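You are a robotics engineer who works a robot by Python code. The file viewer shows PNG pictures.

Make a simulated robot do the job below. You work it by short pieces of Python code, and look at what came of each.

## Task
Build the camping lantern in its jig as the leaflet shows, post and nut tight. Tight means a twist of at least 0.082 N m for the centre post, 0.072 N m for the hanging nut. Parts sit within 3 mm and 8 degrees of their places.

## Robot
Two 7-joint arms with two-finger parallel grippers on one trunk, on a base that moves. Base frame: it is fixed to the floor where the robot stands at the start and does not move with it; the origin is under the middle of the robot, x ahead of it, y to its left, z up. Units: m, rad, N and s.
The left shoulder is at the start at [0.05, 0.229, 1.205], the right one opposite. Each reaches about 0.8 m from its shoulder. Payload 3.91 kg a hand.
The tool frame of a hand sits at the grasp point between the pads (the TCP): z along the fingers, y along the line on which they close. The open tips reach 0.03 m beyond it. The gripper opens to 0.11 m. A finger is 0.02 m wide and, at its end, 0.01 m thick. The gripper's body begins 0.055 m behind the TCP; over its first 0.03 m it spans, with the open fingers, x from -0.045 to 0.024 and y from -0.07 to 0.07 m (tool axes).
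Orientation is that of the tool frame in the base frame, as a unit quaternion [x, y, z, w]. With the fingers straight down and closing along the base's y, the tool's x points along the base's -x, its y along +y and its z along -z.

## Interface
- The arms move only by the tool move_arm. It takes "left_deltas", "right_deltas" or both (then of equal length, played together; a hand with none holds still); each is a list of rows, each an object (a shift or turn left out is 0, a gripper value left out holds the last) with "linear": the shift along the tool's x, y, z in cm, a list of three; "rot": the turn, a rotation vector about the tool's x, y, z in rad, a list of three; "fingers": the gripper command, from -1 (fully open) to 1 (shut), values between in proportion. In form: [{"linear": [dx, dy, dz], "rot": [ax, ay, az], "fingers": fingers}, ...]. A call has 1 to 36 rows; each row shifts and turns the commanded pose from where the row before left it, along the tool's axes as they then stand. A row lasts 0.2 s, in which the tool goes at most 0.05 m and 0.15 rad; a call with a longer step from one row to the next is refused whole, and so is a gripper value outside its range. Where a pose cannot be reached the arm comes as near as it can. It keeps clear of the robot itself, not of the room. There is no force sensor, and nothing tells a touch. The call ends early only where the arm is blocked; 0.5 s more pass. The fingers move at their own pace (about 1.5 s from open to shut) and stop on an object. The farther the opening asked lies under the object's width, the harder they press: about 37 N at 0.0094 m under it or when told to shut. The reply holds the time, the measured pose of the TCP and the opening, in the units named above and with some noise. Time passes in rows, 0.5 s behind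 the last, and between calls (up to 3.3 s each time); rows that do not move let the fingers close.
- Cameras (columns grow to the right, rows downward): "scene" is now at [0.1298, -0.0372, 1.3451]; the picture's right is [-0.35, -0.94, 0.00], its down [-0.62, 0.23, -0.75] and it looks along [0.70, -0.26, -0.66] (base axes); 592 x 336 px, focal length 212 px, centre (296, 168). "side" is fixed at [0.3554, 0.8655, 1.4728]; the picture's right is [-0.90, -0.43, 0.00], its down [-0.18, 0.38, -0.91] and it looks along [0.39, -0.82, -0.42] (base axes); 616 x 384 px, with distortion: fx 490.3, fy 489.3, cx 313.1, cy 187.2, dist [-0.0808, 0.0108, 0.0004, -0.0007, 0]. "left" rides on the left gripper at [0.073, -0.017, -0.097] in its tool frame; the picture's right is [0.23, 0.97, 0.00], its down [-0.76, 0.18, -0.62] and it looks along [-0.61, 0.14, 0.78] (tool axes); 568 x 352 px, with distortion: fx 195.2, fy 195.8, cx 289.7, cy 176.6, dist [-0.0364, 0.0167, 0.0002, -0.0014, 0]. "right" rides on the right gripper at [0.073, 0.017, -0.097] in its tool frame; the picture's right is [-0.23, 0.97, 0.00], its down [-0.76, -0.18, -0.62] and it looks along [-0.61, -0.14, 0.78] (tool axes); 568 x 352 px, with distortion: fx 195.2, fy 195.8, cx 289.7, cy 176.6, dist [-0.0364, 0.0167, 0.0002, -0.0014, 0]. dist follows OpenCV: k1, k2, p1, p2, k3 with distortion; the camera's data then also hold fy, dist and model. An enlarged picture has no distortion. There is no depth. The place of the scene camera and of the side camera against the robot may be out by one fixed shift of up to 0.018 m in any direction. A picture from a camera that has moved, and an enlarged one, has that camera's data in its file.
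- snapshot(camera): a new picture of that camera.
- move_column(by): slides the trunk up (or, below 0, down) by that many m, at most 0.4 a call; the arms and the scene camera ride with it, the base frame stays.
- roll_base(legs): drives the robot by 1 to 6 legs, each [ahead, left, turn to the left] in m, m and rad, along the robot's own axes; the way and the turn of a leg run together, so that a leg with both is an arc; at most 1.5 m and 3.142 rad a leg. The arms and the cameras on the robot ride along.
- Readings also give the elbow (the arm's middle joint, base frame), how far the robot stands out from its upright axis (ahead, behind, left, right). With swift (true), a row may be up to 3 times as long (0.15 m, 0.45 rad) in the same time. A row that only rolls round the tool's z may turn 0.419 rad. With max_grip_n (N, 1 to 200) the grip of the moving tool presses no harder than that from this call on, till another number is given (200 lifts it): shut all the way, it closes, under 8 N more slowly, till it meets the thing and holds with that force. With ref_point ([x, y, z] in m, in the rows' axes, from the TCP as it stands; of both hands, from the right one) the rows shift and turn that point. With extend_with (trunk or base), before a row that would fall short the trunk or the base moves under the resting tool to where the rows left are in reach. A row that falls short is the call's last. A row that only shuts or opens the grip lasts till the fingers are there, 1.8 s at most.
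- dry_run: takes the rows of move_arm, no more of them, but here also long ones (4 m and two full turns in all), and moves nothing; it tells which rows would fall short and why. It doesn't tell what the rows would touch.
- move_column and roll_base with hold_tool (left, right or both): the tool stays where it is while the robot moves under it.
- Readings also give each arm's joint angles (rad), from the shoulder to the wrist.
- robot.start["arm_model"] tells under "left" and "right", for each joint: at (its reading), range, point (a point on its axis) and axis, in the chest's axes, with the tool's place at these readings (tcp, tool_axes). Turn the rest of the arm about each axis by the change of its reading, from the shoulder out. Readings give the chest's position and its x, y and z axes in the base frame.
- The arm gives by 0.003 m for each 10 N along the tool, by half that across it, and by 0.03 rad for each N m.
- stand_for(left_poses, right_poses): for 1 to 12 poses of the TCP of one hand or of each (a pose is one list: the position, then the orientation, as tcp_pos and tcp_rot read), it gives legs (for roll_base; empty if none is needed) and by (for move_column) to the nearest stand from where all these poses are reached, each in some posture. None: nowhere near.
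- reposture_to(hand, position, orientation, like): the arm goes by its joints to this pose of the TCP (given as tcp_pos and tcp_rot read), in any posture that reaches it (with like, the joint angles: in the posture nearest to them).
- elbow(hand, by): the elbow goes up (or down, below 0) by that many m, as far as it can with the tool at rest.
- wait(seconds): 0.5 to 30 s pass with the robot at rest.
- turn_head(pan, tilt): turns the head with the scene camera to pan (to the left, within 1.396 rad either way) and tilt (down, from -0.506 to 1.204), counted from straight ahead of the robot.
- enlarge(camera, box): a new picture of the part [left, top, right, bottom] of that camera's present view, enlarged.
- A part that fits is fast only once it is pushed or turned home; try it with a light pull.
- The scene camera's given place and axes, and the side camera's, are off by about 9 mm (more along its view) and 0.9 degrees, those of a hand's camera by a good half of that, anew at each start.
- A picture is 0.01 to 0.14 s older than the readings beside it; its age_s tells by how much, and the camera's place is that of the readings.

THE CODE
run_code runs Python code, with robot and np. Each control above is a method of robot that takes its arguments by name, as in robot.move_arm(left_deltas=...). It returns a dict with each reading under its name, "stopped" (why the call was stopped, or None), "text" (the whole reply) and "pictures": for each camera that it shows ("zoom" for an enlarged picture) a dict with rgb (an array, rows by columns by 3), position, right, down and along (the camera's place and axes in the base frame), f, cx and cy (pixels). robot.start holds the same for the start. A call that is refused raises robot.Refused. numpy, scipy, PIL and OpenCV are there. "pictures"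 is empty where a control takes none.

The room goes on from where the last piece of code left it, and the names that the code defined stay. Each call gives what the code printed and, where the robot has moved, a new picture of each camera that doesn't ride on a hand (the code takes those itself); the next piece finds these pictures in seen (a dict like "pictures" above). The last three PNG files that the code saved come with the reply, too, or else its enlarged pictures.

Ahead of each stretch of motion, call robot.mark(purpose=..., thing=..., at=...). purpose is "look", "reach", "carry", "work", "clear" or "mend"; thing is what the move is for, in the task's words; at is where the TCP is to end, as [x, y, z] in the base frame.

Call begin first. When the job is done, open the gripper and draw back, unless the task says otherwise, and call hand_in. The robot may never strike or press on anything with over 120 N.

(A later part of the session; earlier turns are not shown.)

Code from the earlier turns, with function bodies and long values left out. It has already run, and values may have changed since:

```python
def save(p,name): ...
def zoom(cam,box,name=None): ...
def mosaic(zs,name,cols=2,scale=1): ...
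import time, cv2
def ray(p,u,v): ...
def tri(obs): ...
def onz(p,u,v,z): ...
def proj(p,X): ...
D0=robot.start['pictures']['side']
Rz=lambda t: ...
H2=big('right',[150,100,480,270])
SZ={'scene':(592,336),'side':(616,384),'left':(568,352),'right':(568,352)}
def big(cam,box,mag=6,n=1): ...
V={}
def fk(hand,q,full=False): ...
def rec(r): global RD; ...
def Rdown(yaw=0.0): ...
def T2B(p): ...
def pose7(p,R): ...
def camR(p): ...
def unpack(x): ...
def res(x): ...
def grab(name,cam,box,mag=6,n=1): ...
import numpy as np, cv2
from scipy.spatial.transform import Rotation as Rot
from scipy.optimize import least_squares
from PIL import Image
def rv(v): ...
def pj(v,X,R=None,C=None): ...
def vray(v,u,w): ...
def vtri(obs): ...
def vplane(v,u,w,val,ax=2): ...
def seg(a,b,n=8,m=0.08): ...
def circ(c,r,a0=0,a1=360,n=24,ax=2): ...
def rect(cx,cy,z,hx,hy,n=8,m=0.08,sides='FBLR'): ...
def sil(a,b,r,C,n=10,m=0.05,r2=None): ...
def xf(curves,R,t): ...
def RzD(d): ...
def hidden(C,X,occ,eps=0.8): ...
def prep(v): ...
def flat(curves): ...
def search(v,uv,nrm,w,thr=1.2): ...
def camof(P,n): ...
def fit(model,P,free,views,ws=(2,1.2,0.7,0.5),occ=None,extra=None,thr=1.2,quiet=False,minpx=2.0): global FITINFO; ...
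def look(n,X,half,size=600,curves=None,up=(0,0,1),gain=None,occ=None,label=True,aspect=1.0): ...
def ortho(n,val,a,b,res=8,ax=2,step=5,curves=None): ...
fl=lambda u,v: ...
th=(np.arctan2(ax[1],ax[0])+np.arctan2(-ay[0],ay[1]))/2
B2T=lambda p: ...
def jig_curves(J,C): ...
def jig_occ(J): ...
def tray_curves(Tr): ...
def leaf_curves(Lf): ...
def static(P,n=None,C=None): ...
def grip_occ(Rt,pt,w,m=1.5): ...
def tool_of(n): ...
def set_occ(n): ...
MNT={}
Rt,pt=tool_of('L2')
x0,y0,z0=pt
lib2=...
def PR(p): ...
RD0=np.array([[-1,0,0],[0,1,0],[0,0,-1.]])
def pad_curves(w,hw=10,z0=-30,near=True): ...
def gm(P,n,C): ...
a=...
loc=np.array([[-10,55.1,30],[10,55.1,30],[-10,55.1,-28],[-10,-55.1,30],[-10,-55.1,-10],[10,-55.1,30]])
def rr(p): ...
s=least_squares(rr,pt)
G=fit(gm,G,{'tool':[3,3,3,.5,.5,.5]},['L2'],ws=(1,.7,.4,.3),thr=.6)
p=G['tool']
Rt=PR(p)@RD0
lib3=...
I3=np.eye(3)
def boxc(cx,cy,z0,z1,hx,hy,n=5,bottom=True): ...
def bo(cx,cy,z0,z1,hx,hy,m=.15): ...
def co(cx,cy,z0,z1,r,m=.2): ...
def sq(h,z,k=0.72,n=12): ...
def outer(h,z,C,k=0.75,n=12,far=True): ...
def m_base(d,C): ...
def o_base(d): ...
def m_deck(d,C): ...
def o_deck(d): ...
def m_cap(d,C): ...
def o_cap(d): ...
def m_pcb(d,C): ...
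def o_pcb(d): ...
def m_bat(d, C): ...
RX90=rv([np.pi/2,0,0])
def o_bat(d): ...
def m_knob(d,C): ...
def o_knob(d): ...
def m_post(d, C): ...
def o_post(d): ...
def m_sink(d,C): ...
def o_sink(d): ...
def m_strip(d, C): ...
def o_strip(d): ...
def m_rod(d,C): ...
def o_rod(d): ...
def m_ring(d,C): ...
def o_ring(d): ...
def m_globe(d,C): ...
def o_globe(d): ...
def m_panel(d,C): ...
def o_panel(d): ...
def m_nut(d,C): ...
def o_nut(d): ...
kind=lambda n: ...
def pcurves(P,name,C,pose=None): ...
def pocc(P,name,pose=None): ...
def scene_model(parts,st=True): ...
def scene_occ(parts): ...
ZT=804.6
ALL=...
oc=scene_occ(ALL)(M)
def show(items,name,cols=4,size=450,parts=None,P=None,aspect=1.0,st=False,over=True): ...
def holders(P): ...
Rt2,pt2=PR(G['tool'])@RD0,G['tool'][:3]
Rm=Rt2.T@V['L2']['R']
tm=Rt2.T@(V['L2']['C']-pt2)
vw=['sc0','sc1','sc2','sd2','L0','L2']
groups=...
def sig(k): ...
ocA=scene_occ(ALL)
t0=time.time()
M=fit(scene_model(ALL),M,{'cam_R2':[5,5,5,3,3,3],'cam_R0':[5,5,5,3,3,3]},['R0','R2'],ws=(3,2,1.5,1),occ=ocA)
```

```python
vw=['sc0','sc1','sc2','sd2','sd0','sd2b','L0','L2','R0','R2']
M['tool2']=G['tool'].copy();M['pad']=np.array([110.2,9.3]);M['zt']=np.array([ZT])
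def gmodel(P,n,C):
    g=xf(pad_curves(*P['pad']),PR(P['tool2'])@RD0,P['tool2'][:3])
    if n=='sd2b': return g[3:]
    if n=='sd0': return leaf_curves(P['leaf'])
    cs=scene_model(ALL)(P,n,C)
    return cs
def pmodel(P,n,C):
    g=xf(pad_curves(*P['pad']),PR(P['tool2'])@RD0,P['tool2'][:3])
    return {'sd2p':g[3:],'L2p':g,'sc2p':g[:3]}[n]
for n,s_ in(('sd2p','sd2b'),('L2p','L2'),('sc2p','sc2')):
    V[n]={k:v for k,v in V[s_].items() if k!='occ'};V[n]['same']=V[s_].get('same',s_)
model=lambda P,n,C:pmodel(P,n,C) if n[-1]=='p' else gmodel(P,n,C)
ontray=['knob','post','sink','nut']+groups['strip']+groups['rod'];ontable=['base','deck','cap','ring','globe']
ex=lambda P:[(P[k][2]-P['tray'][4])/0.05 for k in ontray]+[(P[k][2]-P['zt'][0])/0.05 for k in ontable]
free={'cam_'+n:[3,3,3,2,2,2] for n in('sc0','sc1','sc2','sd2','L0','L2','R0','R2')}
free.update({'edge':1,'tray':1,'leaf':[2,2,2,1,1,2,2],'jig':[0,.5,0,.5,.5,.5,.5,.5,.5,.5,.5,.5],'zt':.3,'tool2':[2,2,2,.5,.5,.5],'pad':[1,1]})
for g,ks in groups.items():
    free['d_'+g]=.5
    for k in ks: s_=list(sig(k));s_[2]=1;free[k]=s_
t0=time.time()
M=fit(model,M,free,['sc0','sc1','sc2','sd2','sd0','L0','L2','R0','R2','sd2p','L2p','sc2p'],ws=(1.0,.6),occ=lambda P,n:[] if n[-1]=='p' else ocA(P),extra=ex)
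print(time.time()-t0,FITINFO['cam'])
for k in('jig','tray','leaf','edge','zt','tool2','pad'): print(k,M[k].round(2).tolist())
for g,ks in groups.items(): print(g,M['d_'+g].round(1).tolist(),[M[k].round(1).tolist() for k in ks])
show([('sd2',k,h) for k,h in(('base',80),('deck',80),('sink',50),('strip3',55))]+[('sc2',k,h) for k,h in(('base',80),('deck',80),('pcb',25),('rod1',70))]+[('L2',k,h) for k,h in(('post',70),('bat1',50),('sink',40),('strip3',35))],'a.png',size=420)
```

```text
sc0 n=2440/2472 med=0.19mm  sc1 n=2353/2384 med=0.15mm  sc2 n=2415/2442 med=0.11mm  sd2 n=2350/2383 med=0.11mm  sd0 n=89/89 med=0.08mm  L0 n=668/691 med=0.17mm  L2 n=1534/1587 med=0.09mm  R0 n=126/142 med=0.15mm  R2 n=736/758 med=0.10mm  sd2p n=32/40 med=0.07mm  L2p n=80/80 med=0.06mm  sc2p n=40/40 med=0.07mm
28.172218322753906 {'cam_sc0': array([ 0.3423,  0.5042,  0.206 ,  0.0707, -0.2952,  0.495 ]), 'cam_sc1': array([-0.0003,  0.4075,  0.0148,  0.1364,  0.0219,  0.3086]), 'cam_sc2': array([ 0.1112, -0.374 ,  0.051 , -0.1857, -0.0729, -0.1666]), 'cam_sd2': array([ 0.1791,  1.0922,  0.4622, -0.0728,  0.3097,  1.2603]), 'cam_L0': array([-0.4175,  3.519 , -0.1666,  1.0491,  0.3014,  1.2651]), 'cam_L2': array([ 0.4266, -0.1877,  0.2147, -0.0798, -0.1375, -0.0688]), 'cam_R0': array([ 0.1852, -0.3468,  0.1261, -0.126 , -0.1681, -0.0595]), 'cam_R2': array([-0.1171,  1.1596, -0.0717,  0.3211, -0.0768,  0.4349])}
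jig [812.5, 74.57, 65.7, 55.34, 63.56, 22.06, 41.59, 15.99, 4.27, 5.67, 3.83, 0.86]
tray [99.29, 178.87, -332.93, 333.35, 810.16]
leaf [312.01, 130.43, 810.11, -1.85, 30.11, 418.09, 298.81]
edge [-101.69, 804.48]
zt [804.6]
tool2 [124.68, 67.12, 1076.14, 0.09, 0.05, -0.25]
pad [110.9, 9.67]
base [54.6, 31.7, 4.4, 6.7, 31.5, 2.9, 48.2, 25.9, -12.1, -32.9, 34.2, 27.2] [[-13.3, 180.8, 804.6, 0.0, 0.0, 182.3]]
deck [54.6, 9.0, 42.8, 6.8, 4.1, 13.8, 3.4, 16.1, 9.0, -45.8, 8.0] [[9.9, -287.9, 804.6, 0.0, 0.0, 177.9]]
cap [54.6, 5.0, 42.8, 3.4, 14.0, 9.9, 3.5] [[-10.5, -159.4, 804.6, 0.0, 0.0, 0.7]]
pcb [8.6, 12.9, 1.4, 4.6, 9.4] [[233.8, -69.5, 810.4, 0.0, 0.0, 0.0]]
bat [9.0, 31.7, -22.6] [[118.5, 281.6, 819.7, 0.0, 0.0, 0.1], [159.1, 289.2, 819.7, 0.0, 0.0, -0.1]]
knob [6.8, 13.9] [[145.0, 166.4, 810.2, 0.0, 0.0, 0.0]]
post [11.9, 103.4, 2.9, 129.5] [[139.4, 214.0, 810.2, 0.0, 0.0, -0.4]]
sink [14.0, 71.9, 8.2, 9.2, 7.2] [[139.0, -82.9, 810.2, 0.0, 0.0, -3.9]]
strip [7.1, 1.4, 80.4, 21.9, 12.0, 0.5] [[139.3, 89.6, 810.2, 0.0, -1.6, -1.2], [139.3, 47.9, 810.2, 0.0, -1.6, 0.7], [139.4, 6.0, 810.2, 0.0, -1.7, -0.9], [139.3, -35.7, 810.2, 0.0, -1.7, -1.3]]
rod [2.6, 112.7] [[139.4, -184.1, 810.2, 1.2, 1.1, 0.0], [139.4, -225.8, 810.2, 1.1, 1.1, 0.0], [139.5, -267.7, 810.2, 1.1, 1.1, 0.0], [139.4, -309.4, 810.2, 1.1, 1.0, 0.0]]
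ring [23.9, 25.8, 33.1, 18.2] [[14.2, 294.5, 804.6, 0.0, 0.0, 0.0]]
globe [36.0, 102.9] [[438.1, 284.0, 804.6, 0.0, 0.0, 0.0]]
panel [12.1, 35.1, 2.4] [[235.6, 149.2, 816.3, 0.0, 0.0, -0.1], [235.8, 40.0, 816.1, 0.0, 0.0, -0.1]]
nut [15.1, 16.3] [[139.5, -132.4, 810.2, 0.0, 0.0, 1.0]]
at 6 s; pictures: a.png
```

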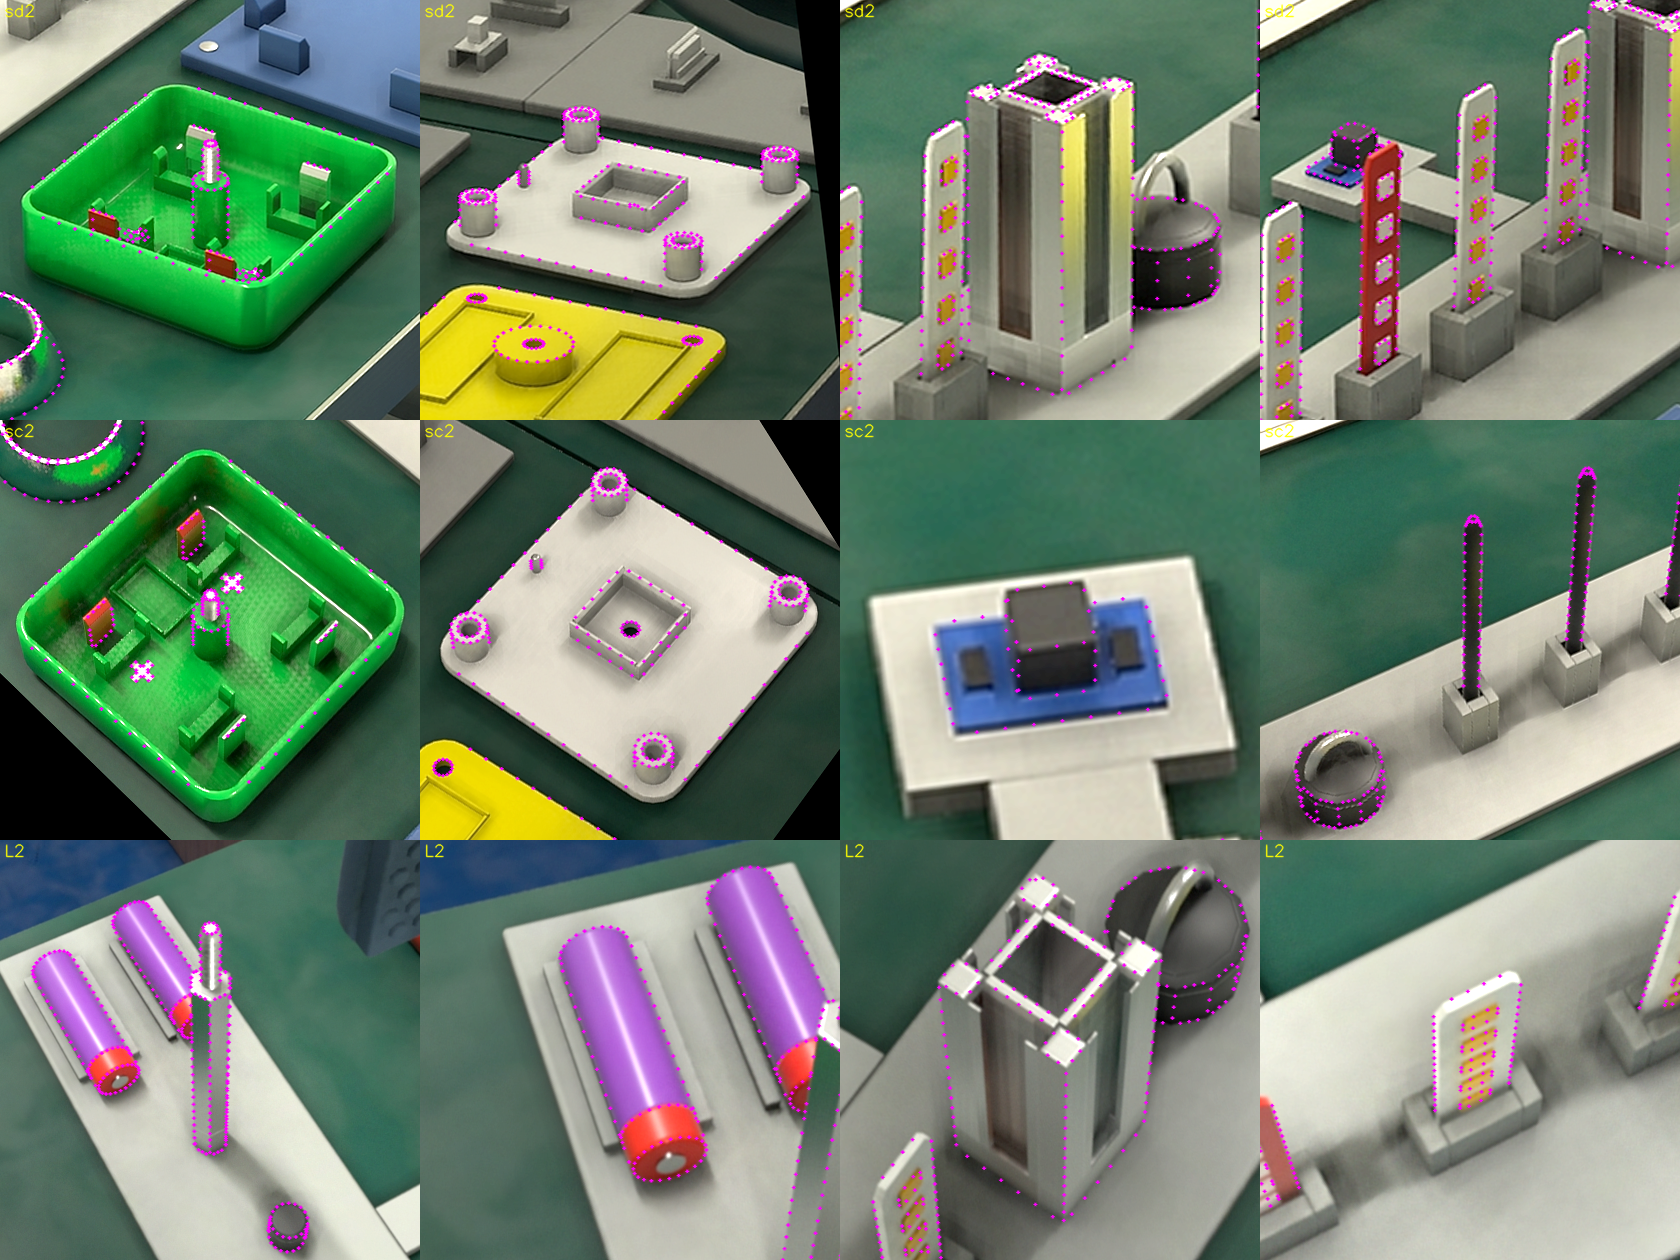

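```python
sc=1.005;O=np.array([0,0,812.5])
for n in V:
    if 'C' in V[n]: V[n]['C']=O+(V[n]['C']-O)*sc
zs_=lambda z:812.5+(z-812.5)*sc
for k in ALL+['tool2']: M[k][:3]=O+(M[k][:3]-O)*sc
for g in groups: M['d_'+g]*=sc
M['jig'][1:]*=sc;M['tray'][:4]*=sc;M['tray'][4]=zs_(M['tray'][4]);M['leaf'][:3]=O+(M['leaf'][:3]-O)*sc;M['leaf'][5:]*=sc;M['edge']=np.array([M['edge'][0]*sc,zs_(M['edge'][1])]);M['zt'][0]=zs_(M['zt'][0]);M['pad']*=sc
lib3=lib3.replace("bo(139.2,y,810,828,5.3,11.3,0) for y in(87,45,3,-39)","bo(140,y,810,828,5.3,11.3,0) for y in(90,48,6,-36)").replace("bo(139.2,y,810,834.5,7.6,7.6,0) for y in(-186.5,-228.5,-270.5,-312.5)","bo(140,y,810,834.5,7.6,7.6,0) for y in(-186,-228,-270,-312)");open('vlib3.py','w').write(lib3);exec(lib3)
Rt2,pt2=PR(M['tool2'])@RD0,M['tool2'][:3];MNT['left']=(Rt2.T@V['L2']['R'],Rt2.T@(V['L2']['C']-pt2));print(MNT['left'][1],M['pad'])
# right mount
V['R2p']={k:v for k,v in V['R2'].items() if k!='occ'};V['R0p']={k:v for k,v in V['R0'].items() if k!='occ'}
Rt,pt=tool_of('R0');print(pt)
gmR=lambda P,n,C:xf(pad_curves(P['w'][0],P['w'][1]),PR(P['tool'])@RD0,P['tool'][:3])
aR=np.array([[458,448],[394,331],[1323,130],[1320,283]],float)-[H2['cx'],H2['cy']];aR=aR/H2['f']*V['R0']['f']+[V['R0']['cx'],V['R0']['cy']]
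wR=M['pad'][0]-0.3;hw=M['pad'][1];loc=np.array([[-hw,-wR/2,30],[hw,-wR/2,30],[hw,wR/2,30],[-hw,wR/2,30]])
yaw0=np.degrees(-th)
s=least_squares(lambda p:(pj(V['R0'],loc@(RzD(yaw0)@RD0).T+p)-aR).ravel(),pt);print(s.x,s.fun)
GR=fit(gmR,{'tool':np.r_[s.x,0,0,yaw0],'w':np.array([wR,hw])},{'tool':[3,3,3,.5,.5,.5]},['R0p'],ws=(1,.7,.4,.3),thr=.6);print(GR,FITINFO['sd'])
p=GR['tool'];Rt=PR(p)@RD0;MNT['right']=(Rt.T@V['R0']['R'],Rt.T@(V['R0']['C']-p[:3]));print(MNT['right'][1])
mosaic([look('R0p',p[:3]+Rt@[0,55,5],30,500,gmR(GR,0,0)),look('R0p',p[:3]+Rt@[0,-55,5],30,500,gmR(GR,0,0))],'a.png')
for n in('L0','L2','R0','R2'):
    h=V[n]['cam'];Rt,pt=tool_of(n);rd=V[n]['rd'];Rr=Rz(th).T@Rot.from_quat(rd[h+'_tcp_rot']).as_matrix()
    print(n,pt,pt-B2T(rd[h+'_tcp_pos']),Rot.from_matrix(Rt@Rr.T).as_rotvec()*1000)
for n in('sc0','sc1','sc2','sd2'): print(n,V[n]['C']-B2T(V[n]['position']))
```

```text
[ 74.7718 -14.7169 -92.6924] [111.4587   9.7182]
[-309.7259 -375.1151 1076.213 ]
[-314.0276 -373.9547 1083.6162] [ 2.4539  2.4818 -1.6524 -0.1376  0.4749 -0.167  -1.1124 -1.9026]
R0p n=69/80 med=0.04mm
{'tool': array([-314.1944, -373.6471, 1082.8853,   -0.2377,   -0.1188,   14.9068]), 'w': array([111.1587,   9.7182])} {'tool': array([0.0701, 0.147 , 0.1729, 0.1375, 0.2104, 0.1925])}
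[ 71.7465  14.3221 -91.1471]
L0 [-272.6908  258.1799 1077.5304] [ 1.2876 -2.6229  5.5304] [ 2.1091  0.6648 -1.1068]
L2 [ 125.3054   67.454  1077.4567] [ 1.0544 -5.2606  4.7567] [1.6345 0.825  1.1803]
R0 [-314.1944 -373.6471 1082.8853] [-1.4965 -1.0515  4.5853] [-3.6221 -4.02   -7.0541]
R2 [ -82.639  -532.9485 1082.7893] [-1.2004 -2.1411  6.1893] [ 2.1009  0.7634 -0.8249]
sc0 [-3.4121  3.5601 13.4499]
sc1 [ 0.2134  2.4479 14.6345]
sc2 [-3.5911  2.1959 13.1382]
sd2 [2.913  7.6623 6.2397]
at 6 s; pictures: a.png
```

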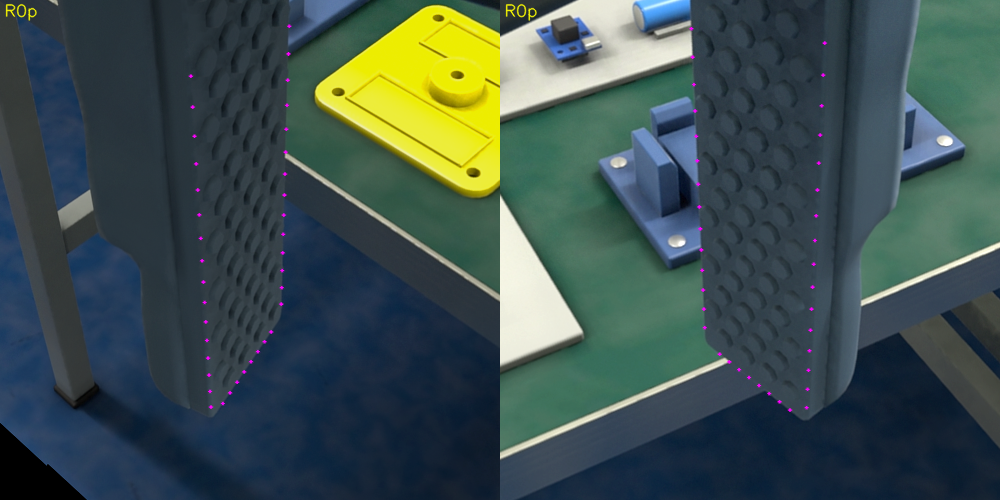

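```python
lib4=r'''
# ---- motion library. EST[h]=[x,y,z,tiltx,tilty,yaw] of the TCP in T (mm, deg) ----
def TR_(p): return PR(p)@RD0
def to6(R,p,yawnear=0):
    Q=R@RD0.T;z=Q[:,2];a=np.cross([0,0,1.],z);s=np.linalg.norm(a);t=a/s*np.arctan2(s,z[2]) if s>1e-12 else np.zeros(3)
    Y=rv(t).T@Q;y=np.degrees(np.arctan2(Y[1,0],Y[0,0]));y+=360*np.round((yawnear-y)/360);return np.r_[p,np.degrees(t[:2]),y]
def read6(h,rd=None):
    rd=rd or RD;return to6(Rz(th).T@Rot.from_quat(rd[h+'_tcp_rot']).as_matrix(),B2T(rd[h+'_tcp_pos'])+OFF,EST[h][5])
def mark(purpose,thing,p): robot.mark(purpose=purpose,thing=thing,at=[round(float(x),4) for x in T2B((np.array(p[:3],float)-OFF)/1000)])
def W(p,v=42,r=0,w=None,hold=0,om=8.2): return dict(p=np.array(p,float),v=v,r=r,w=w,hold=hold,om=om)
def plan(h,wps,acc=16):
    """poses per row. each waypoint: v mm/row on the way to it, r corner radius (0 = stop), w opening to have on arrival, hold = still rows after it"""
    out=[];cur=EST[h].copy();w0=WID[h];i=0
    while i<len(wps):
        j=i
        while wps[j]['r']>0 and j<len(wps)-1: j+=1
        g=wps[i:j+1];Ps=[cur]+[a['p'] for a in g];wt=np.array([1,1,1,3,3,3.])
        L=[max(np.linalg.norm((b-a)*wt),1e-6) for a,b in zip(Ps[:-1],Ps[1:])];S=np.r_[0,np.cumsum(L)];s=np.linspace(0,S[-1],max(int(S[-1]*2),40)+1)
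        D=np.stack([np.interp(s,S,[p[k] for p in Ps]) for k in range(6)],1)
        for k in range(1,len(Ps)-1):
            r=min(g[k-1]['r'],L[k-1]*.5,L[k]*.5);m=np.abs(s-S[k])<r;t=((s[m]-S[k]+r)/(2*r))[:,None]
            A=Ps[k]+(Ps[k-1]-Ps[k])*r/L[k-1];B=Ps[k]+(Ps[k+1]-Ps[k])*r/L[k];D[m]=(1-t)**2*A+2*t*(1-t)*Ps[k]+t*t*B
        sgi=np.clip(np.searchsorted(S,s[1:]-1e-9)-1,0,len(g)-1);d=np.diff(D,axis=0);ds=np.diff(s)
        dl=np.linalg.norm(d[:,:3],axis=1);da=np.linalg.norm(d[:,3:],axis=1)
        v=ds/np.maximum(np.maximum(dl/np.array([a['v'] for a in g])[sgi],da/np.array([a['om'] for a in g])[sgi]),1e-9)
        v=np.minimum(v,np.sqrt(2*acc*np.minimum(s[1:],S[-1]-s[:-1])))
        for k in range(1,len(v)): v[k]=min(v[k],np.sqrt(v[k-1]**2+2*acc*ds[k]))
        for k in range(len(v)-2,-1,-1): v[k]=min(v[k],np.sqrt(v[k+1]**2+2*acc*ds[k]))
        t=np.r_[0,np.cumsum(ds/v)];N=max(1,int(np.ceil(t[-1])));tt=np.arange(1,N+1)*t[-1]/N;st=np.interp(tt,t,s)
        for k in range(N):
            a=g[min(np.searchsorted(S,st[k]-1e-9)-1,len(g)-1)]
            if a['w'] is not None: w0=a['w']
            out.append((np.array([np.interp(tt[k],t,D[:,q]) for q in range(6)]),w0))
        if g[-1]['w'] is not None: w0=g[-1]['w']
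        out+=[(g[-1]['p'].copy(),w0)]*g[-1]['hold'];cur=g[-1]['p'];i=j+1
    return out
def rows_of(h,pl):
    rows=[];p=EST[h]
    for q,w in pl:
        R=TR_(p);rows.append({'linear':[float(x) for x in R.T@(q[:3]-p[:3])/10],'rot':[float(x) for x in Rot.from_matrix(R.T@TR_(q)).as_rotvec()],'fingers':float(np.clip(1-w/55,-1,1))});p=q
    return rows
def status(hs=('left','right')):
    for h in hs: print(h,'est',EST[h].round(2),'read-est',(read6(h)-EST[h]).round(1),'w',RD[h+'_width'],'q',RD[h+'_joint angles'],'elb',(B2T(RD[h+'_elbow'])+OFF).round(0))
    print('t',RD['time'],'trunk',RD['trunk travel left (down, up)'])
def go(left=None,right=None,grip=None,dry=False,check=True,acc=16,delay={},**kw):
    pls={h:[(EST[h].copy(),WID[h])]*delay.get(h,0)+plan(h,w,acc) for h,w in(('left',left),('right',right)) if w};N=max(len(p) for p in pls.values())
    for h in pls: pls[h]+=[pls[h][-1]]*(N-len(pls[h]))
    for a in range(0,N,36):
        args={h+'_deltas':rows_of(h,p[a:a+36]) for h,p in pls.items()}
        if check:
            t=robot.dry_run(**args)['text']
            if dry or not dry_ok(t): print('DRY',N,'rows:',t);return False
        if grip is not None: kw['max_grip_n']=grip
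        r=rec(robot.move_arm(**args,**kw))
        for h,p in pls.items(): q,w=p[a:a+36][-1];EST[h]=q.copy();WID[h]=w
        if r.get('stopped') or 'short' in r['text']: print(r['text']);status(pls);return False
    status(pls);return True
def squeeze(h,w,grip=None):
    kw={} if grip is None else {'max_grip_n':grip}
    r=rec(robot.move_arm(**{h+'_deltas':[{'fingers':float(np.clip(1-w/55,-1,1))}]},**kw));WID[h]=w;print(h,'width',RD[h+'_width'],'t',RD['time'])
def dry_ok(t): return OKTEXT is not None and OKTEXT in t
'''
open('vlib4.py','w').write(lib4);exec(lib4)
OFF=np.array([0,-3.5,5.2]);OKTEXT=None
EST={'left':to6(*tool_of('L2')),'right':to6(*tool_of('R2'))};WID={'left':110,'right':110}
status()
b=M['base'];print(b)
tg=[b[0],b[1],888,0,0,b[5]-180]
go(left=[W([b[0],b[1],925,0,0,b[5]-180],r=60,w=28),W(tg,v=25)],dry=True)
```

```text
left est [ 125.31   67.45 1077.46    0.09    0.05   -0.25] read-est [-1.1  1.8  0.4 -0.1 -0.  -0.1] w 0.1102 q [1.716, 0.459, -1.576, 1.681, -1.435, 1.614, -1.918] elb [   4.  345. 1252.]
right est [ -82.64 -532.95 1082.79    0.01    0.03   -0.37] read-est [ 1.2 -1.4 -1.  -0.1 -0.   0. ] w 0.1099 q [1.943, -0.012, 1.62, 1.99, 1.244, 1.384, 1.204] elb [   7. -251. 1322.]
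t 5.8 trunk [-0.425, 0.078]
[-13.3775 181.6925 804.5587   0.       0.     182.3081]
DRY 9 rows: every row is in reach
at 6 s; pictures: scene, side
```

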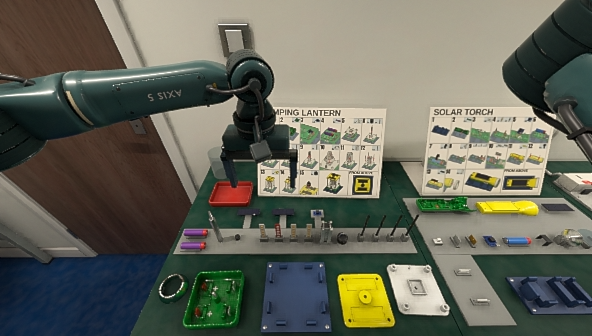

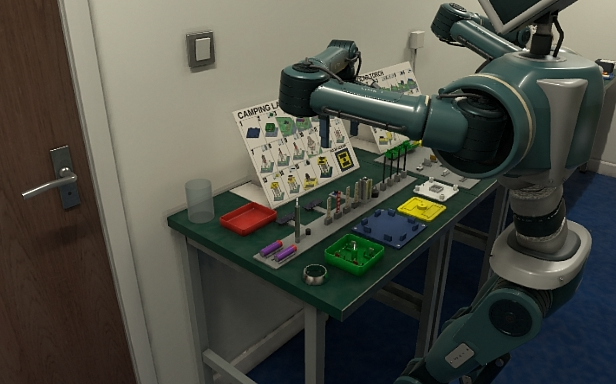

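```python
OKTEXT='every row is in reach'
lib5=r'''
# ---- taking and registering views ----
def boxfor(cam,R,C,pts,pad=6):
    p={'scene':dict(f=212.3,cx=296,cy=168),'side':dict(f=490.3,fy=489.3,cx=313.1,cy=187.2,dist=D0['dist'])}[cam]
    p.update(position=C,right=R[:,0],down=R[:,1],along=R[:,2]);uv=np.atleast_2d(proj(p,np.array(pts,float)));return [*(uv.min(0)-pad),*(uv.max(0)+pad)]
def trim():
    for n in list(V)[:-8]: V[n].pop('g',None);V[n].pop('valid',None)
def held_pose(h,tool=None):
    nm,Rr,pr=HELD[h];Rt,pt=(TR_(EST[h]),EST[h][:3]) if tool is None else tool
    return to6(Rt@Rr@RD0,pt+Rt@pr,EST[h][5]+HYAW[h])
def set_held(h,nm,pose=None):
    p=M[nm] if pose is None else pose;Rt=TR_(EST[h]);HELD[h]=(nm,Rt.T@PR(p),Rt.T@(p[:3]-EST[h][:3]));HYAW[h]=p[5]-EST[h][5]
    print('in hand',nm,'origin in tool',HELD[h][2].round(2),'tilt of its axis in tool (deg)',np.degrees(HELD[h][1][:2,2]).round(2),'yaw-rel %.2f'%HYAW[h])
def sync():
    for h in HELD: M[HELD[h][0]]=held_pose(h)
def fixed_parts(): return [k for k in ALL if k not in [HELD[h][0] for h in HELD] and k not in SKIP]
def hands_occ(ex=None): return [o for h in('left','right') if h!=ex for o in grip_occ(TR_(EST[h]),EST[h][:3],RD[h+'_width']*1000)]
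def snap(h,name,box=(60,0,520,265),update=True,ws=(4,3,2,1.2,.7,.5),parts=None):
    v=grab(name,h,box);Rm,tm=MNT[h];Rt=TR_(EST[h]);v['R']=Rt@Rm;v['C']=EST[h][:3]+Rt@tm;v['piv']=EST[h][:3]-[0,0,30];v['est']=EST[h].copy();set_occ(name);sync();trim()
    fit(scene_model(fixed_parts() if parts is None else parts),M,{'cam_'+name:[6,6,6,2,2,2]},[name],ws=ws,occ=scene_occ([k for k in ALL if k not in NOOCC])(M)+hands_occ(h));set_occ(name)
    e=to6(*tool_of(name),EST[h][5]);print(name,'tool',e.round(2),'vs dead reckoning',(e-EST[h]).round(2),'sd',FITINFO['sd']['cam_'+name].round(2));v['tool']=e
    if update: EST[h]=e;sync()
    return e
def side(name,X,r=60,dz=(-40,40),n=2):
    s=V['sd2'];X=np.array(X[:3],float);v=grab(name,'side',boxfor('side',s['R'],s['C'],[X+[a,b,z] for a in(r,-r) for b in(r,-r) for z in dz]),n=n);v.update(R=s['R'],C=s['C'],same='sd2',occ=hands_occ());return v
def scene(name,pts=([-80,80,810],[-80,-80,810],[190,150,810],[190,-200,810],[0,0,1000]),n=1):
    s=V[LASTSC[0]];v=grab(name,'scene',boxfor('scene',s['R'],s['C'],pts),n=n);dz=(s['rd']['trunk travel left (down, up)'][1]-RD['trunk travel left (down, up)'][1])*1000
    v.update(R=s['R'],C=s['C']+[0,0,dz],occ=hands_occ(),piv=np.array([0,0,830.]));sync()
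    fit(scene_model(fixed_parts()),M,{'cam_'+name:[1.5,1.5,1.5,1,1,1]},[name],ws=(2,1.2,.7),occ=scene_occ([k for k in ALL if k not in NOOCC])(M));print(name,FITINFO['cam']);LASTSC[0]=name;return v
def fitpart(k,views,s=(1.5,1.5,1.5,1,1,2),ws=(2,1.2,.8,.5),dims=0,model=None,**kw):
    global M
    old=M[k].copy();fr={k:s}
    if np.any(dims): fr['d_'+kind(k)]=dims
    M=fit(model or scene_model([k],False),M,fr,views,ws=ws,occ=scene_occ([q for q in ALL if q not in NOOCC]),**kw);print(k,M[k].round(2),'change',(M[k]-old).round(2),'sd',FITINFO['sd'][k].round(2))
    return M[k]
'''
open('vlib5.py','w').write(lib5);exec(lib5)
HELD={};HYAW={};SKIP=set();NOOCC=set();LASTSC=['sc2']
mark('reach','lantern base',[b[0],b[1],851])
go(left=[W([b[0],b[1],925,0,0,b[5]-180],r=60,w=28),W(tg,v=25)])
snap('left','L3')
side('sd3',[b[0],b[1],850],70)
def pads(h,w=None): return xf(pad_curves((RD[h+'_width']*1000 if w is None else w)+1.25,9.72),TR_(EST[h]),EST[h][:3])
show([('L3','base',90)],'a.png',1,800)
vv={k:v for k,v in V['L3'].items() if k!='occ'};v2={k:v for k,v in V['sd3'].items() if k!='occ'}
mosaic([look(vv,EST['left'][:3]-[0,0,15],35,600,pads('left')),look(v2,EST['left'][:3]-[0,0,15],35,600,pads('left'))],'b.png')
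```

```text
left est [-13.38 181.69 888.     0.     0.     2.31] read-est [-1.2  1.2 -0.5 -0.2 -0.1 -0.4] w 0.0283 q [1.365, 0.932, -1.866, 2.25, -1.969, 1.299, -1.71] elb [ -82.  461. 1168.]
t 8.0 trunk [-0.425, 0.078]
L3 n=316/424 med=0.12mm
L3 tool [-13.64 182.1  887.32   0.02  -0.19   2.03] vs dead reckoning [-0.27  0.41 -0.68  0.02 -0.19 -0.27] sd [0.57 0.85 0.36 0.05 0.08 0.05]
at 8 s; pictures: scene, side, a.png, b.png
```

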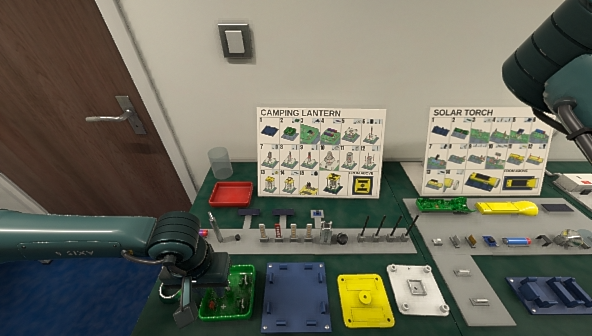

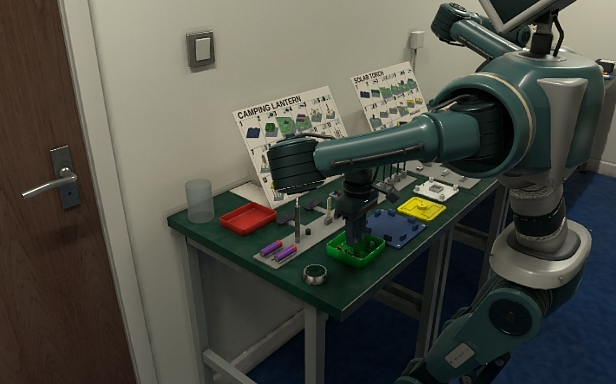

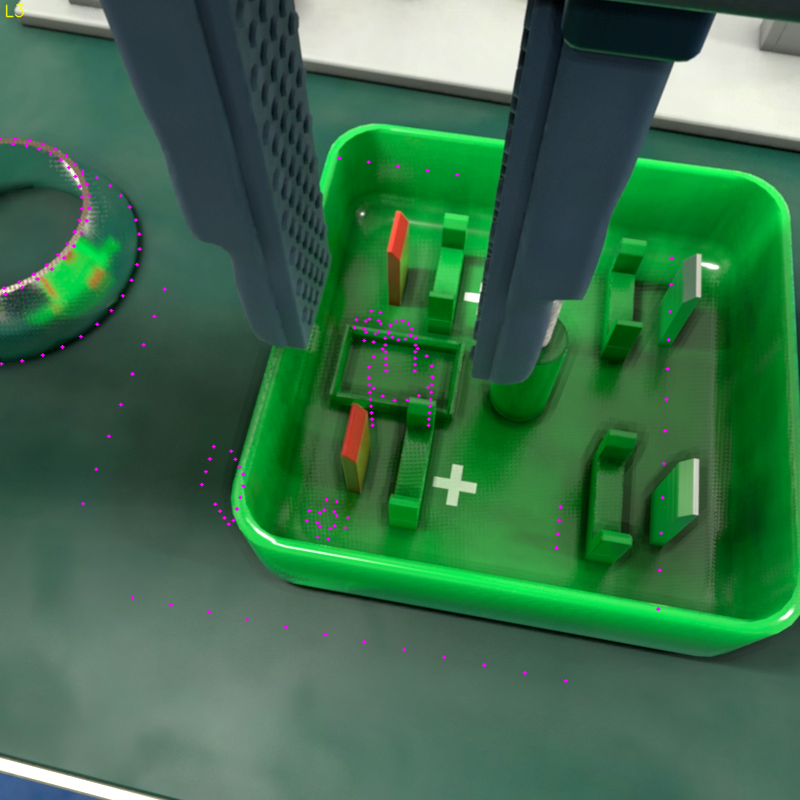

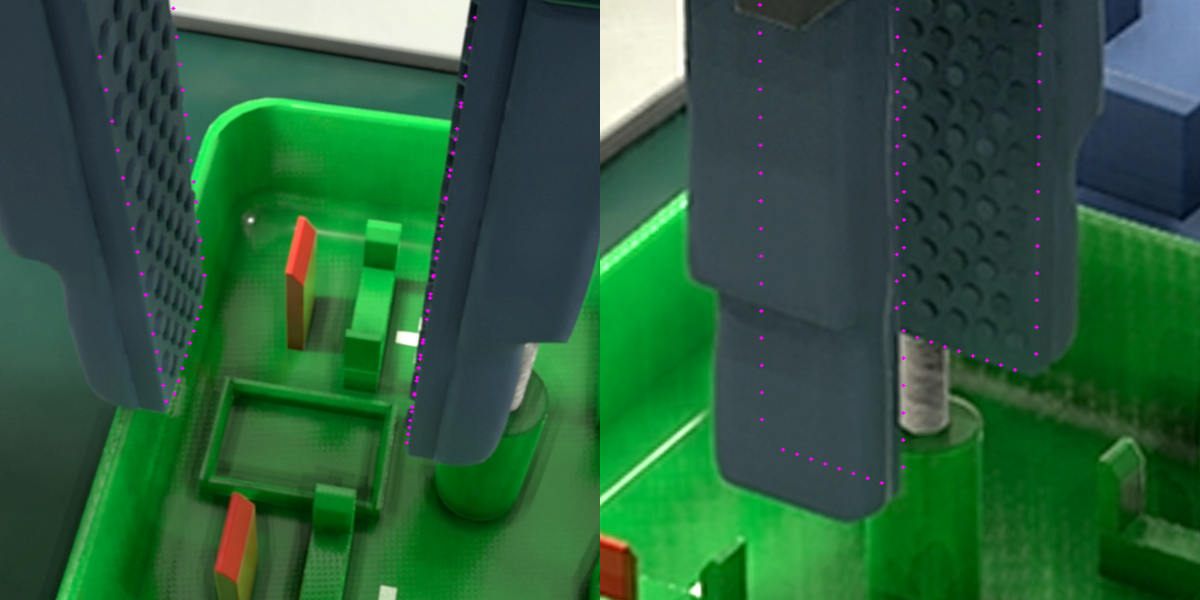

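```python
o=look('L3',M['base'][:3]+[0,0,18],90,800)
pp=vplane(o,455,485,M['base'][2]+M['d_base'][2]);print(pp)
old=M['base'].copy()
loc=RzD(old[5])@[M['d_base'][7],M['d_base'][8],0];M['base'][:2]=(pp-loc)[:2];print(M['base'])
scene('sc3',pts=([-80,330,810],[-80,-345,810],[450,330,900],[190,-345,930]))
fitpart('base',['L3','sd3','sc3'],s=(3,3,0,0,0,5),ws=(5,4,3,2,1.2,.8,.5))
show([('L3','base',90),('sd3','base',90),('sc3','base',90)],'a.png',3,600)
show([('sc3',(130,0,830),400)],'b.png',1,1800,aspect=.6,st=True)
```

```text
[-25.476  165.8531 808.9336]
[  1.0246 154.7809 804.5587   0.       0.     182.3081]
sc3 n=2070/2116 med=0.13mm
sc3 {'cam_sc3': array([-0.0291, -0.3539,  0.0994,  0.0931, -0.0405,  1.2298])}
L3 n=103/103 med=0.08mm  sd3 n=105/113 med=0.26mm  sc3 n=88/90 med=0.12mm
base [  1.08 155.32 804.56   0.     0.   182.72] change [0.06 0.54 0.   0.   0.   0.41] sd [0.04 0.03 0.06]
at 8 s; pictures: a.png, b.png
```

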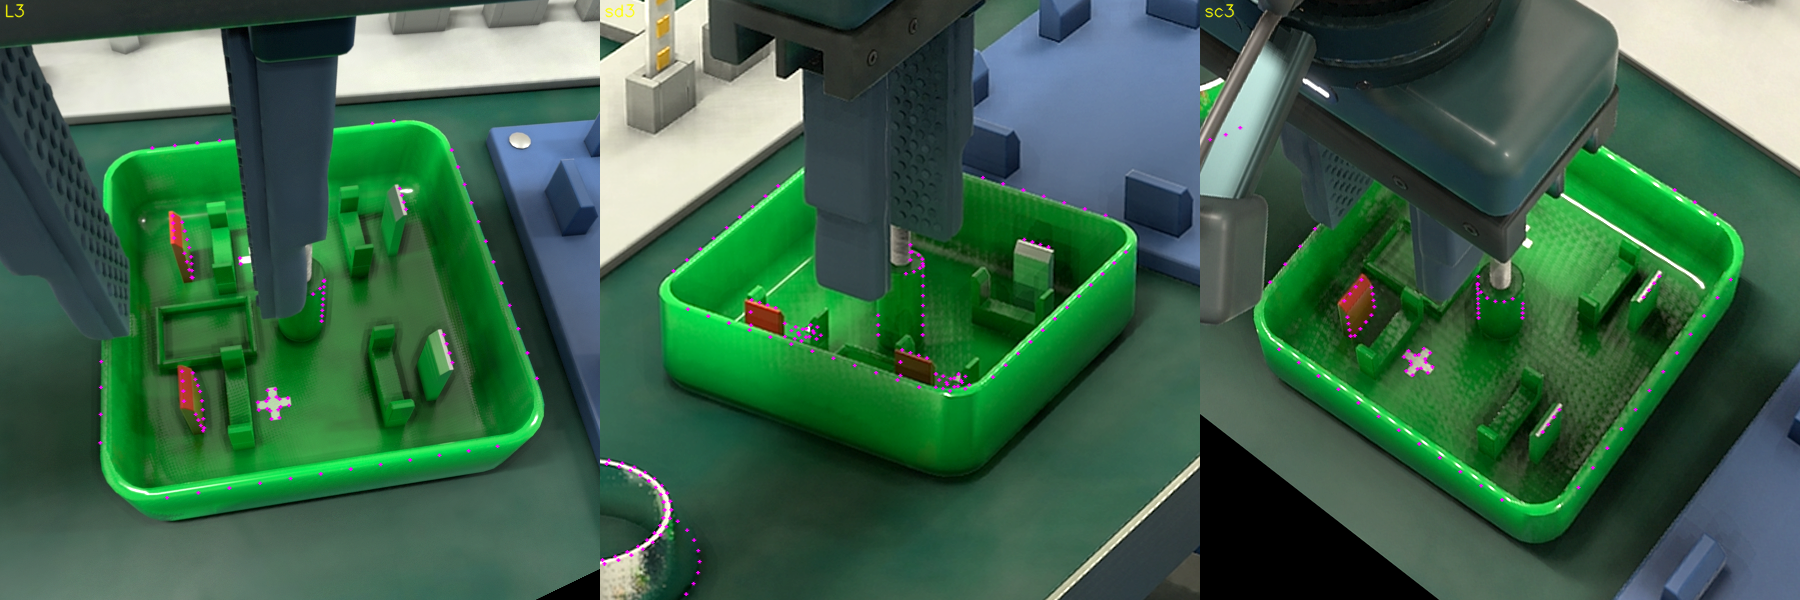

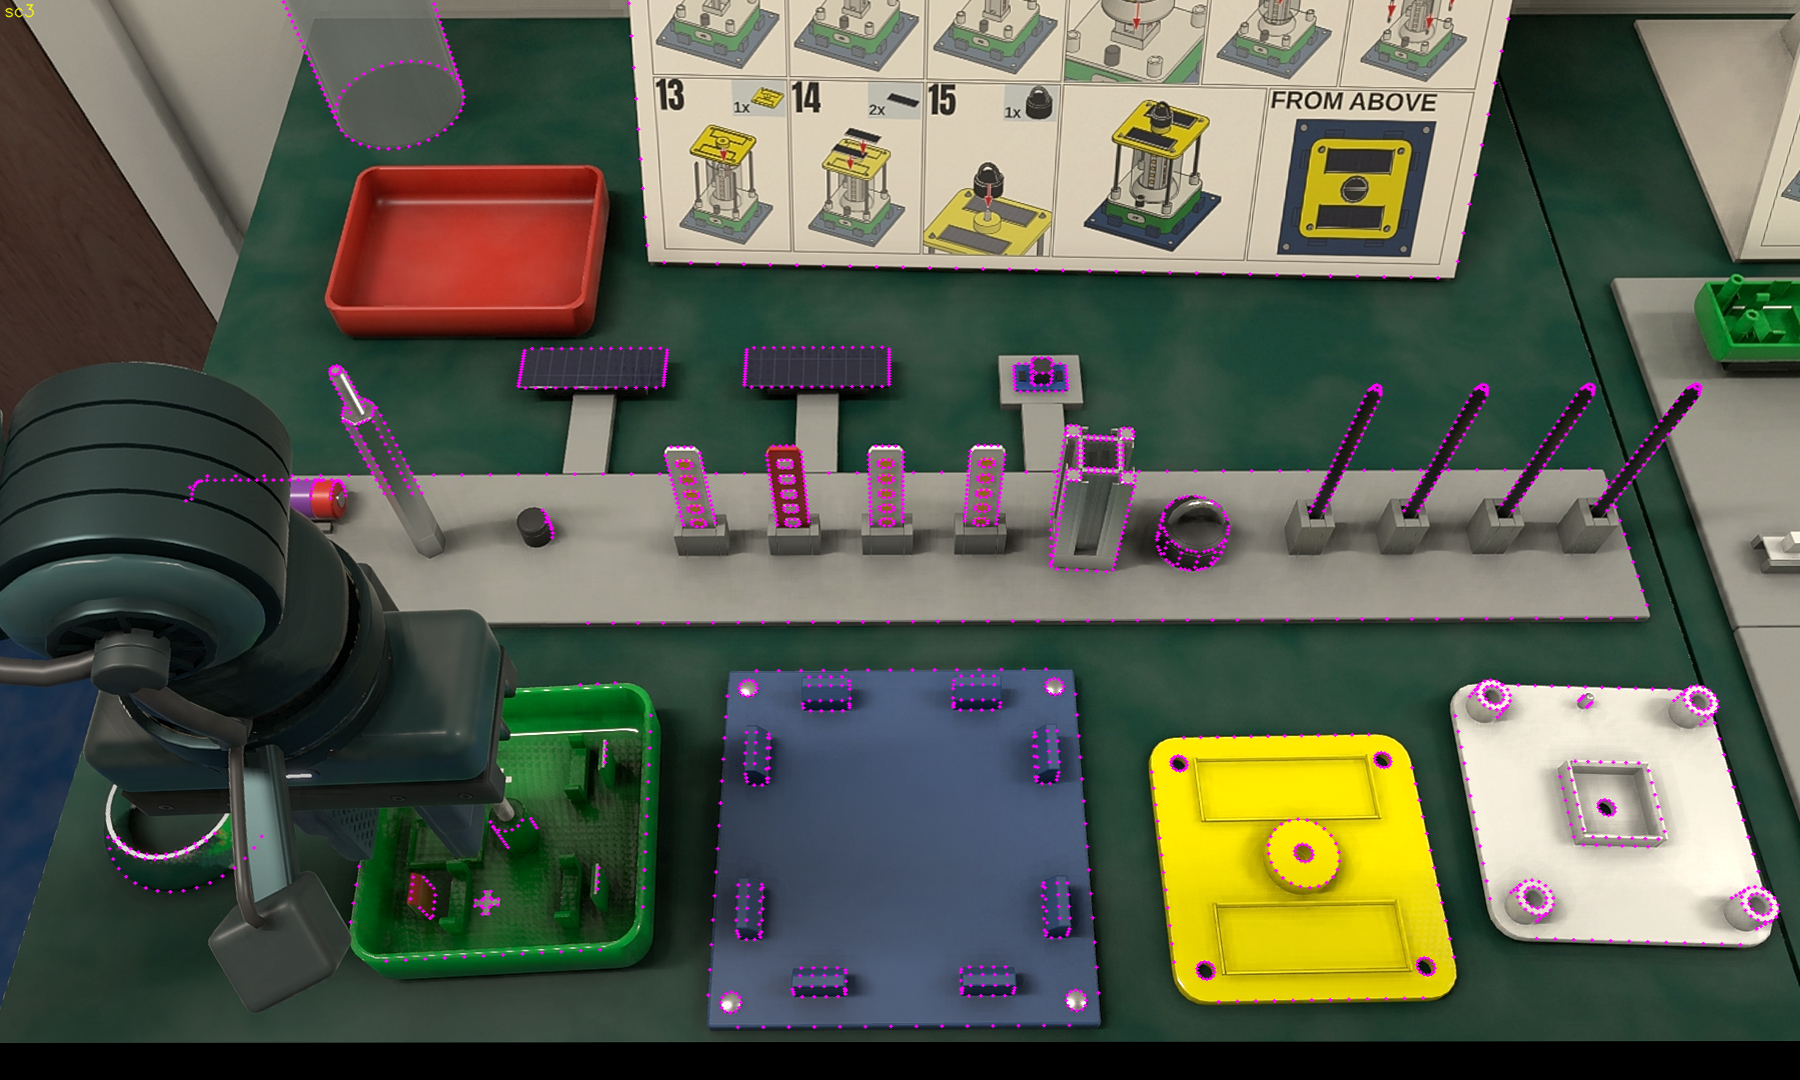

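```python
side('sd3',[50,0,850],150)
V['sd3']['same']='sd3';V['sd3']['piv']=np.array([0,0,830.])
fit(scene_model(ALL),M,{'cam_sd3':[1,1,1,1,1,1]},['sd3'],ws=(1.5,1,.6),occ=ocA(M));print(FITINFO)
V['sd2']['piv']=np.array([0,0,830.]);V['tmp']=dict(V['sd2']);M0=dict(M);M0['base']=old
fit(scene_model(ALL),M0,{'cam_tmp':[1,1,1,1,1,1]},['tmp'],ws=(1.5,1,.6),occ=ocA(M0));print(FITINFO);del V['tmp']
M=fit(scene_model(ALL),M,{'cam_L3':[3,3,3,1,1,1],'base':[1,1,0,0,0,1]},['L3','sd3','sc3'],ws=(1.2,.8,.5),occ=ocA(M));print(M['base'],to6(*tool_of('L3')))
print(V['L3']['position'],B2T(V['L3']['position'])+OFF-V['L3']['C'],B2T(V['L2']['position'])+OFF-V['L2']['C'])
```

```text
sd3 n=1159/1192 med=0.11mm
{'sd': {'cam_sd3': array([0.1956, 0.2708, 0.1883, 0.1351, 0.1964, 0.1436])}, 'cam': {'cam_sd3': array([ 0.0225, -0.3955,  0.3349, -0.2972,  0.3623,  0.2476])}}
tmp n=2352/2382 med=0.11mm
{'sd': {'cam_tmp': array([0.1242, 0.1707, 0.109 , 0.0722, 0.0959, 0.0745])}, 'cam': {'cam_tmp': array([ 0.0426, -0.0346,  0.071 , -0.0136,  0.0156,  0.0118])}}
L3 n=375/383 med=0.10mm  sd3 n=1157/1192 med=0.11mm  sc3 n=2076/2118 med=0.12mm
[  1.0427 155.2939 804.5587   0.       0.     182.7206] [-13.7158 182.0474 887.3257   0.0293  -0.2173   2.0412]
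[ 0.61   -0.0668  0.9795] [ 1.9277 -0.7054  4.9729] [ 2.1277 -0.9646  4.4127]
at 8 s; pictures: 357_zoom.png, 358_zoom.png, 359_zoom.png
```

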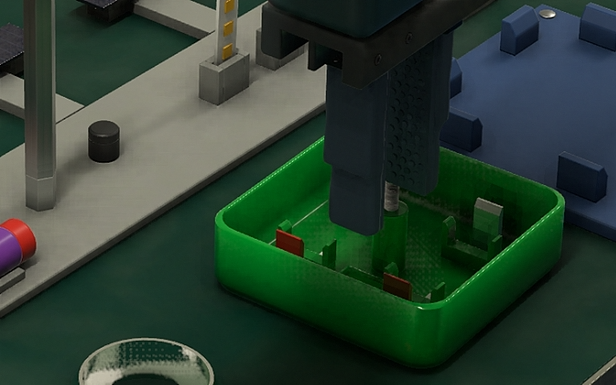

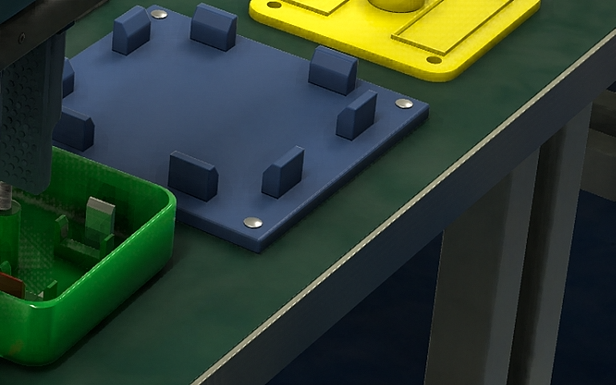

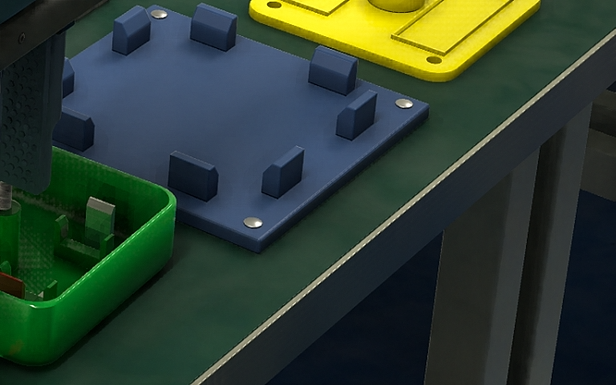

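```python
def tst(cam,x,y,offs):
    W_,H_=SZ[cam];w,h=W_/6,H_/6;ref=None
    for dx,dy in offs:
        z=zoom(cam,[x+dx,y+dy,x+dx+w,y+dy+h]);g=z['rgb'].astype(np.float32).mean(-1)
        if ref is None: ref=(z,g);print(cam,z['rgb'].shape,z['f']);continue
        s=z['f']/ref[0]['f'];Mx=np.array([[s,0,(0.5-ref[0]['cx'])*s+z['cx']-.5],[0,s,(0.5-ref[0]['cy'])*s+z['cy']-.5]],np.float32)
        m=np.zeros(g.shape,np.uint8);m[5:-5,5:-5]=1
        cc,Mw=cv2.findTransformECC(ref[1],g,Mx.copy(),cv2.MOTION_AFFINE,(3,60,1e-6),m,3);cen=np.array([W_/2,H_/2,1])
        print((dx,dy),z['rgb'].shape,z['f'],z['cx'],z['cy'],'err px',((Mw-Mx)@cen).round(2),'scale',((Mw-Mx)[:,:2]*1000).round(1).ravel())
offs=[(0,0),(0,0),(.25,.25),(.5,.5),(.75,.1),(1,1),(10.3,5.7),(20.9,-9.2),(-15.4,8.4)]
tst('side',330,205,offs);tst('scene',250,225,offs);tst('left',150,90,offs)
Image.fromarray(np.zeros((8,8,3),np.uint8)).save('a.png')
```

```text
side (385, 616, 3) 2914.9
(0, 0) (385, 616, 3) 2914.9 -100.4 -106.1 err px [ 0. -0.] scale [0. 0. 0. 0.]
(0.25, 0.25) (385, 616, 3) 2914.9 -102.0 -107.1 err px [ 0.11 -0.07] scale [ 0.1  0.4 -0.2 -0.4]
(0.5, 0.5) (385, 616, 3) 2914.9 -103.6 -109.1 err px [ 0.06 -0.09] scale [-0.2 -0.3  0.1  0.3]
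(0.75, 0.1) (385, 616, 3) 2916.4 -105.3 -106.7 err px [0.35 0.24] scale [ 1.   0.3 -0.1  1.4]
(1, 1) (385, 616, 3) 2914.9 -106.6 -112.2 err px [ 0.   -0.13] scale [ 0.   0.2 -0.  -0.2]
(10.3, 5.7) (385, 616, 3) 2910.0 -161.7 -139.9 err px [0.13 0.24] scale [ 0.1 -0.1  0.1  1.9]
(20.9, -9.2) (385, 616, 3) 2905.1 -224.4 -50.4 err px [0.36 0.14] scale [ 0.6  0.8 -0.2  0.5]
(-15.4, 8.4) (385, 616, 3) 2916.4 -8.5 -156.3 err px [0.29 0.15] scale [ 0.7 -0.2  0.1  1.8]
scene (336, 592, 3) 1273.2
(0, 0) (336, 592, 3) 1273.2 275.9 -341.8 err px [ 0. -0.] scale [-0.  0.  0.  0.]
(0.25, 0.25) (336, 592, 3) 1273.2 274.7 -343.0 err px [-0.    0.01] scale [ 0.  -0.   0.1  0.2]
(0.5, 0.5) (336, 592, 3) 1273.2 272.9 -344.8 err px [-0.    0.04] scale [ 0.1 -0.   0.   0.2]
(0.75, 0.1) (336, 592, 3) 1273.6 271.4 -342.6 err px [0.01 0.05] scale [-0.   0.   0.1 -0.1]
(1, 1) (336, 592, 3) 1273.2 269.9 -347.8 err px [-0.02  0.02] scale [-0.1 -0.  -0.2 -0.1]
(10.3, 5.7) (336, 592, 3) 1273.2 214.1 -376.0 err px [0.02 0.04] scale [-0.1  0.   0.1 -0. ]
(20.9, -9.2) (336, 592, 3) 1273.2 150.5 -286.6 err px [ 0.03 -0.  ] scale [ 0.   0.   0.  -0.1]
(-15.4, 8.4) (336, 592, 3) 1273.2 368.3 -392.2 err px [-0.01  0.09] scale [ 0.   0.2  0.3 -0.1]
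left (351, 568, 3) 1144.8
(0, 0) (351, 568, 3) 1144.8 831.6 514.6 err px [0.01 0.  ] scale [ 0.  -0.  -0.  -0.1]
(0.25, 0.25) (351, 568, 3) 1144.8 830.4 513.2 err px [0.1  0.47] scale [-0.1  0.2 -1.2  1.6]
(0.5, 0.5) (351, 568, 3) 1143.2 827.8 511.0 err px [-0.11 -0.01] scale [-0.3  0.1 -0.7 -0.3]
(0.75, 0.1) (351, 568, 3) 1143.2 826.5 513.4 err px [-0.1  0.1] scale [-0.7 -0.3  0.1  0.7]
(1, 1) (351, 568, 3) 1144.8 825.7 508.3 err px [-0.18 -0.03] scale [-0.1 -0.1 -0.1 -0.4]
(10.3, 5.7) (351, 568, 3) 1148.0 771.6 481.2 err px [-0.03  0.39] scale [-0.6 -0.5 -1.3  3.1]
(20.9, -9.2) (351, 568, 3) 1143.2 707.0 567.9 err px [-0.1  -0.45] scale [-0.   0.   0.4 -1.7]
(-15.4, 8.4) (351, 568, 3) 1143.3 922.3 464.7 err px [-0.13 -0.37] scale [-0.8  0.1  0.8 -2. ]
at 8 s; pictures: a.png
```

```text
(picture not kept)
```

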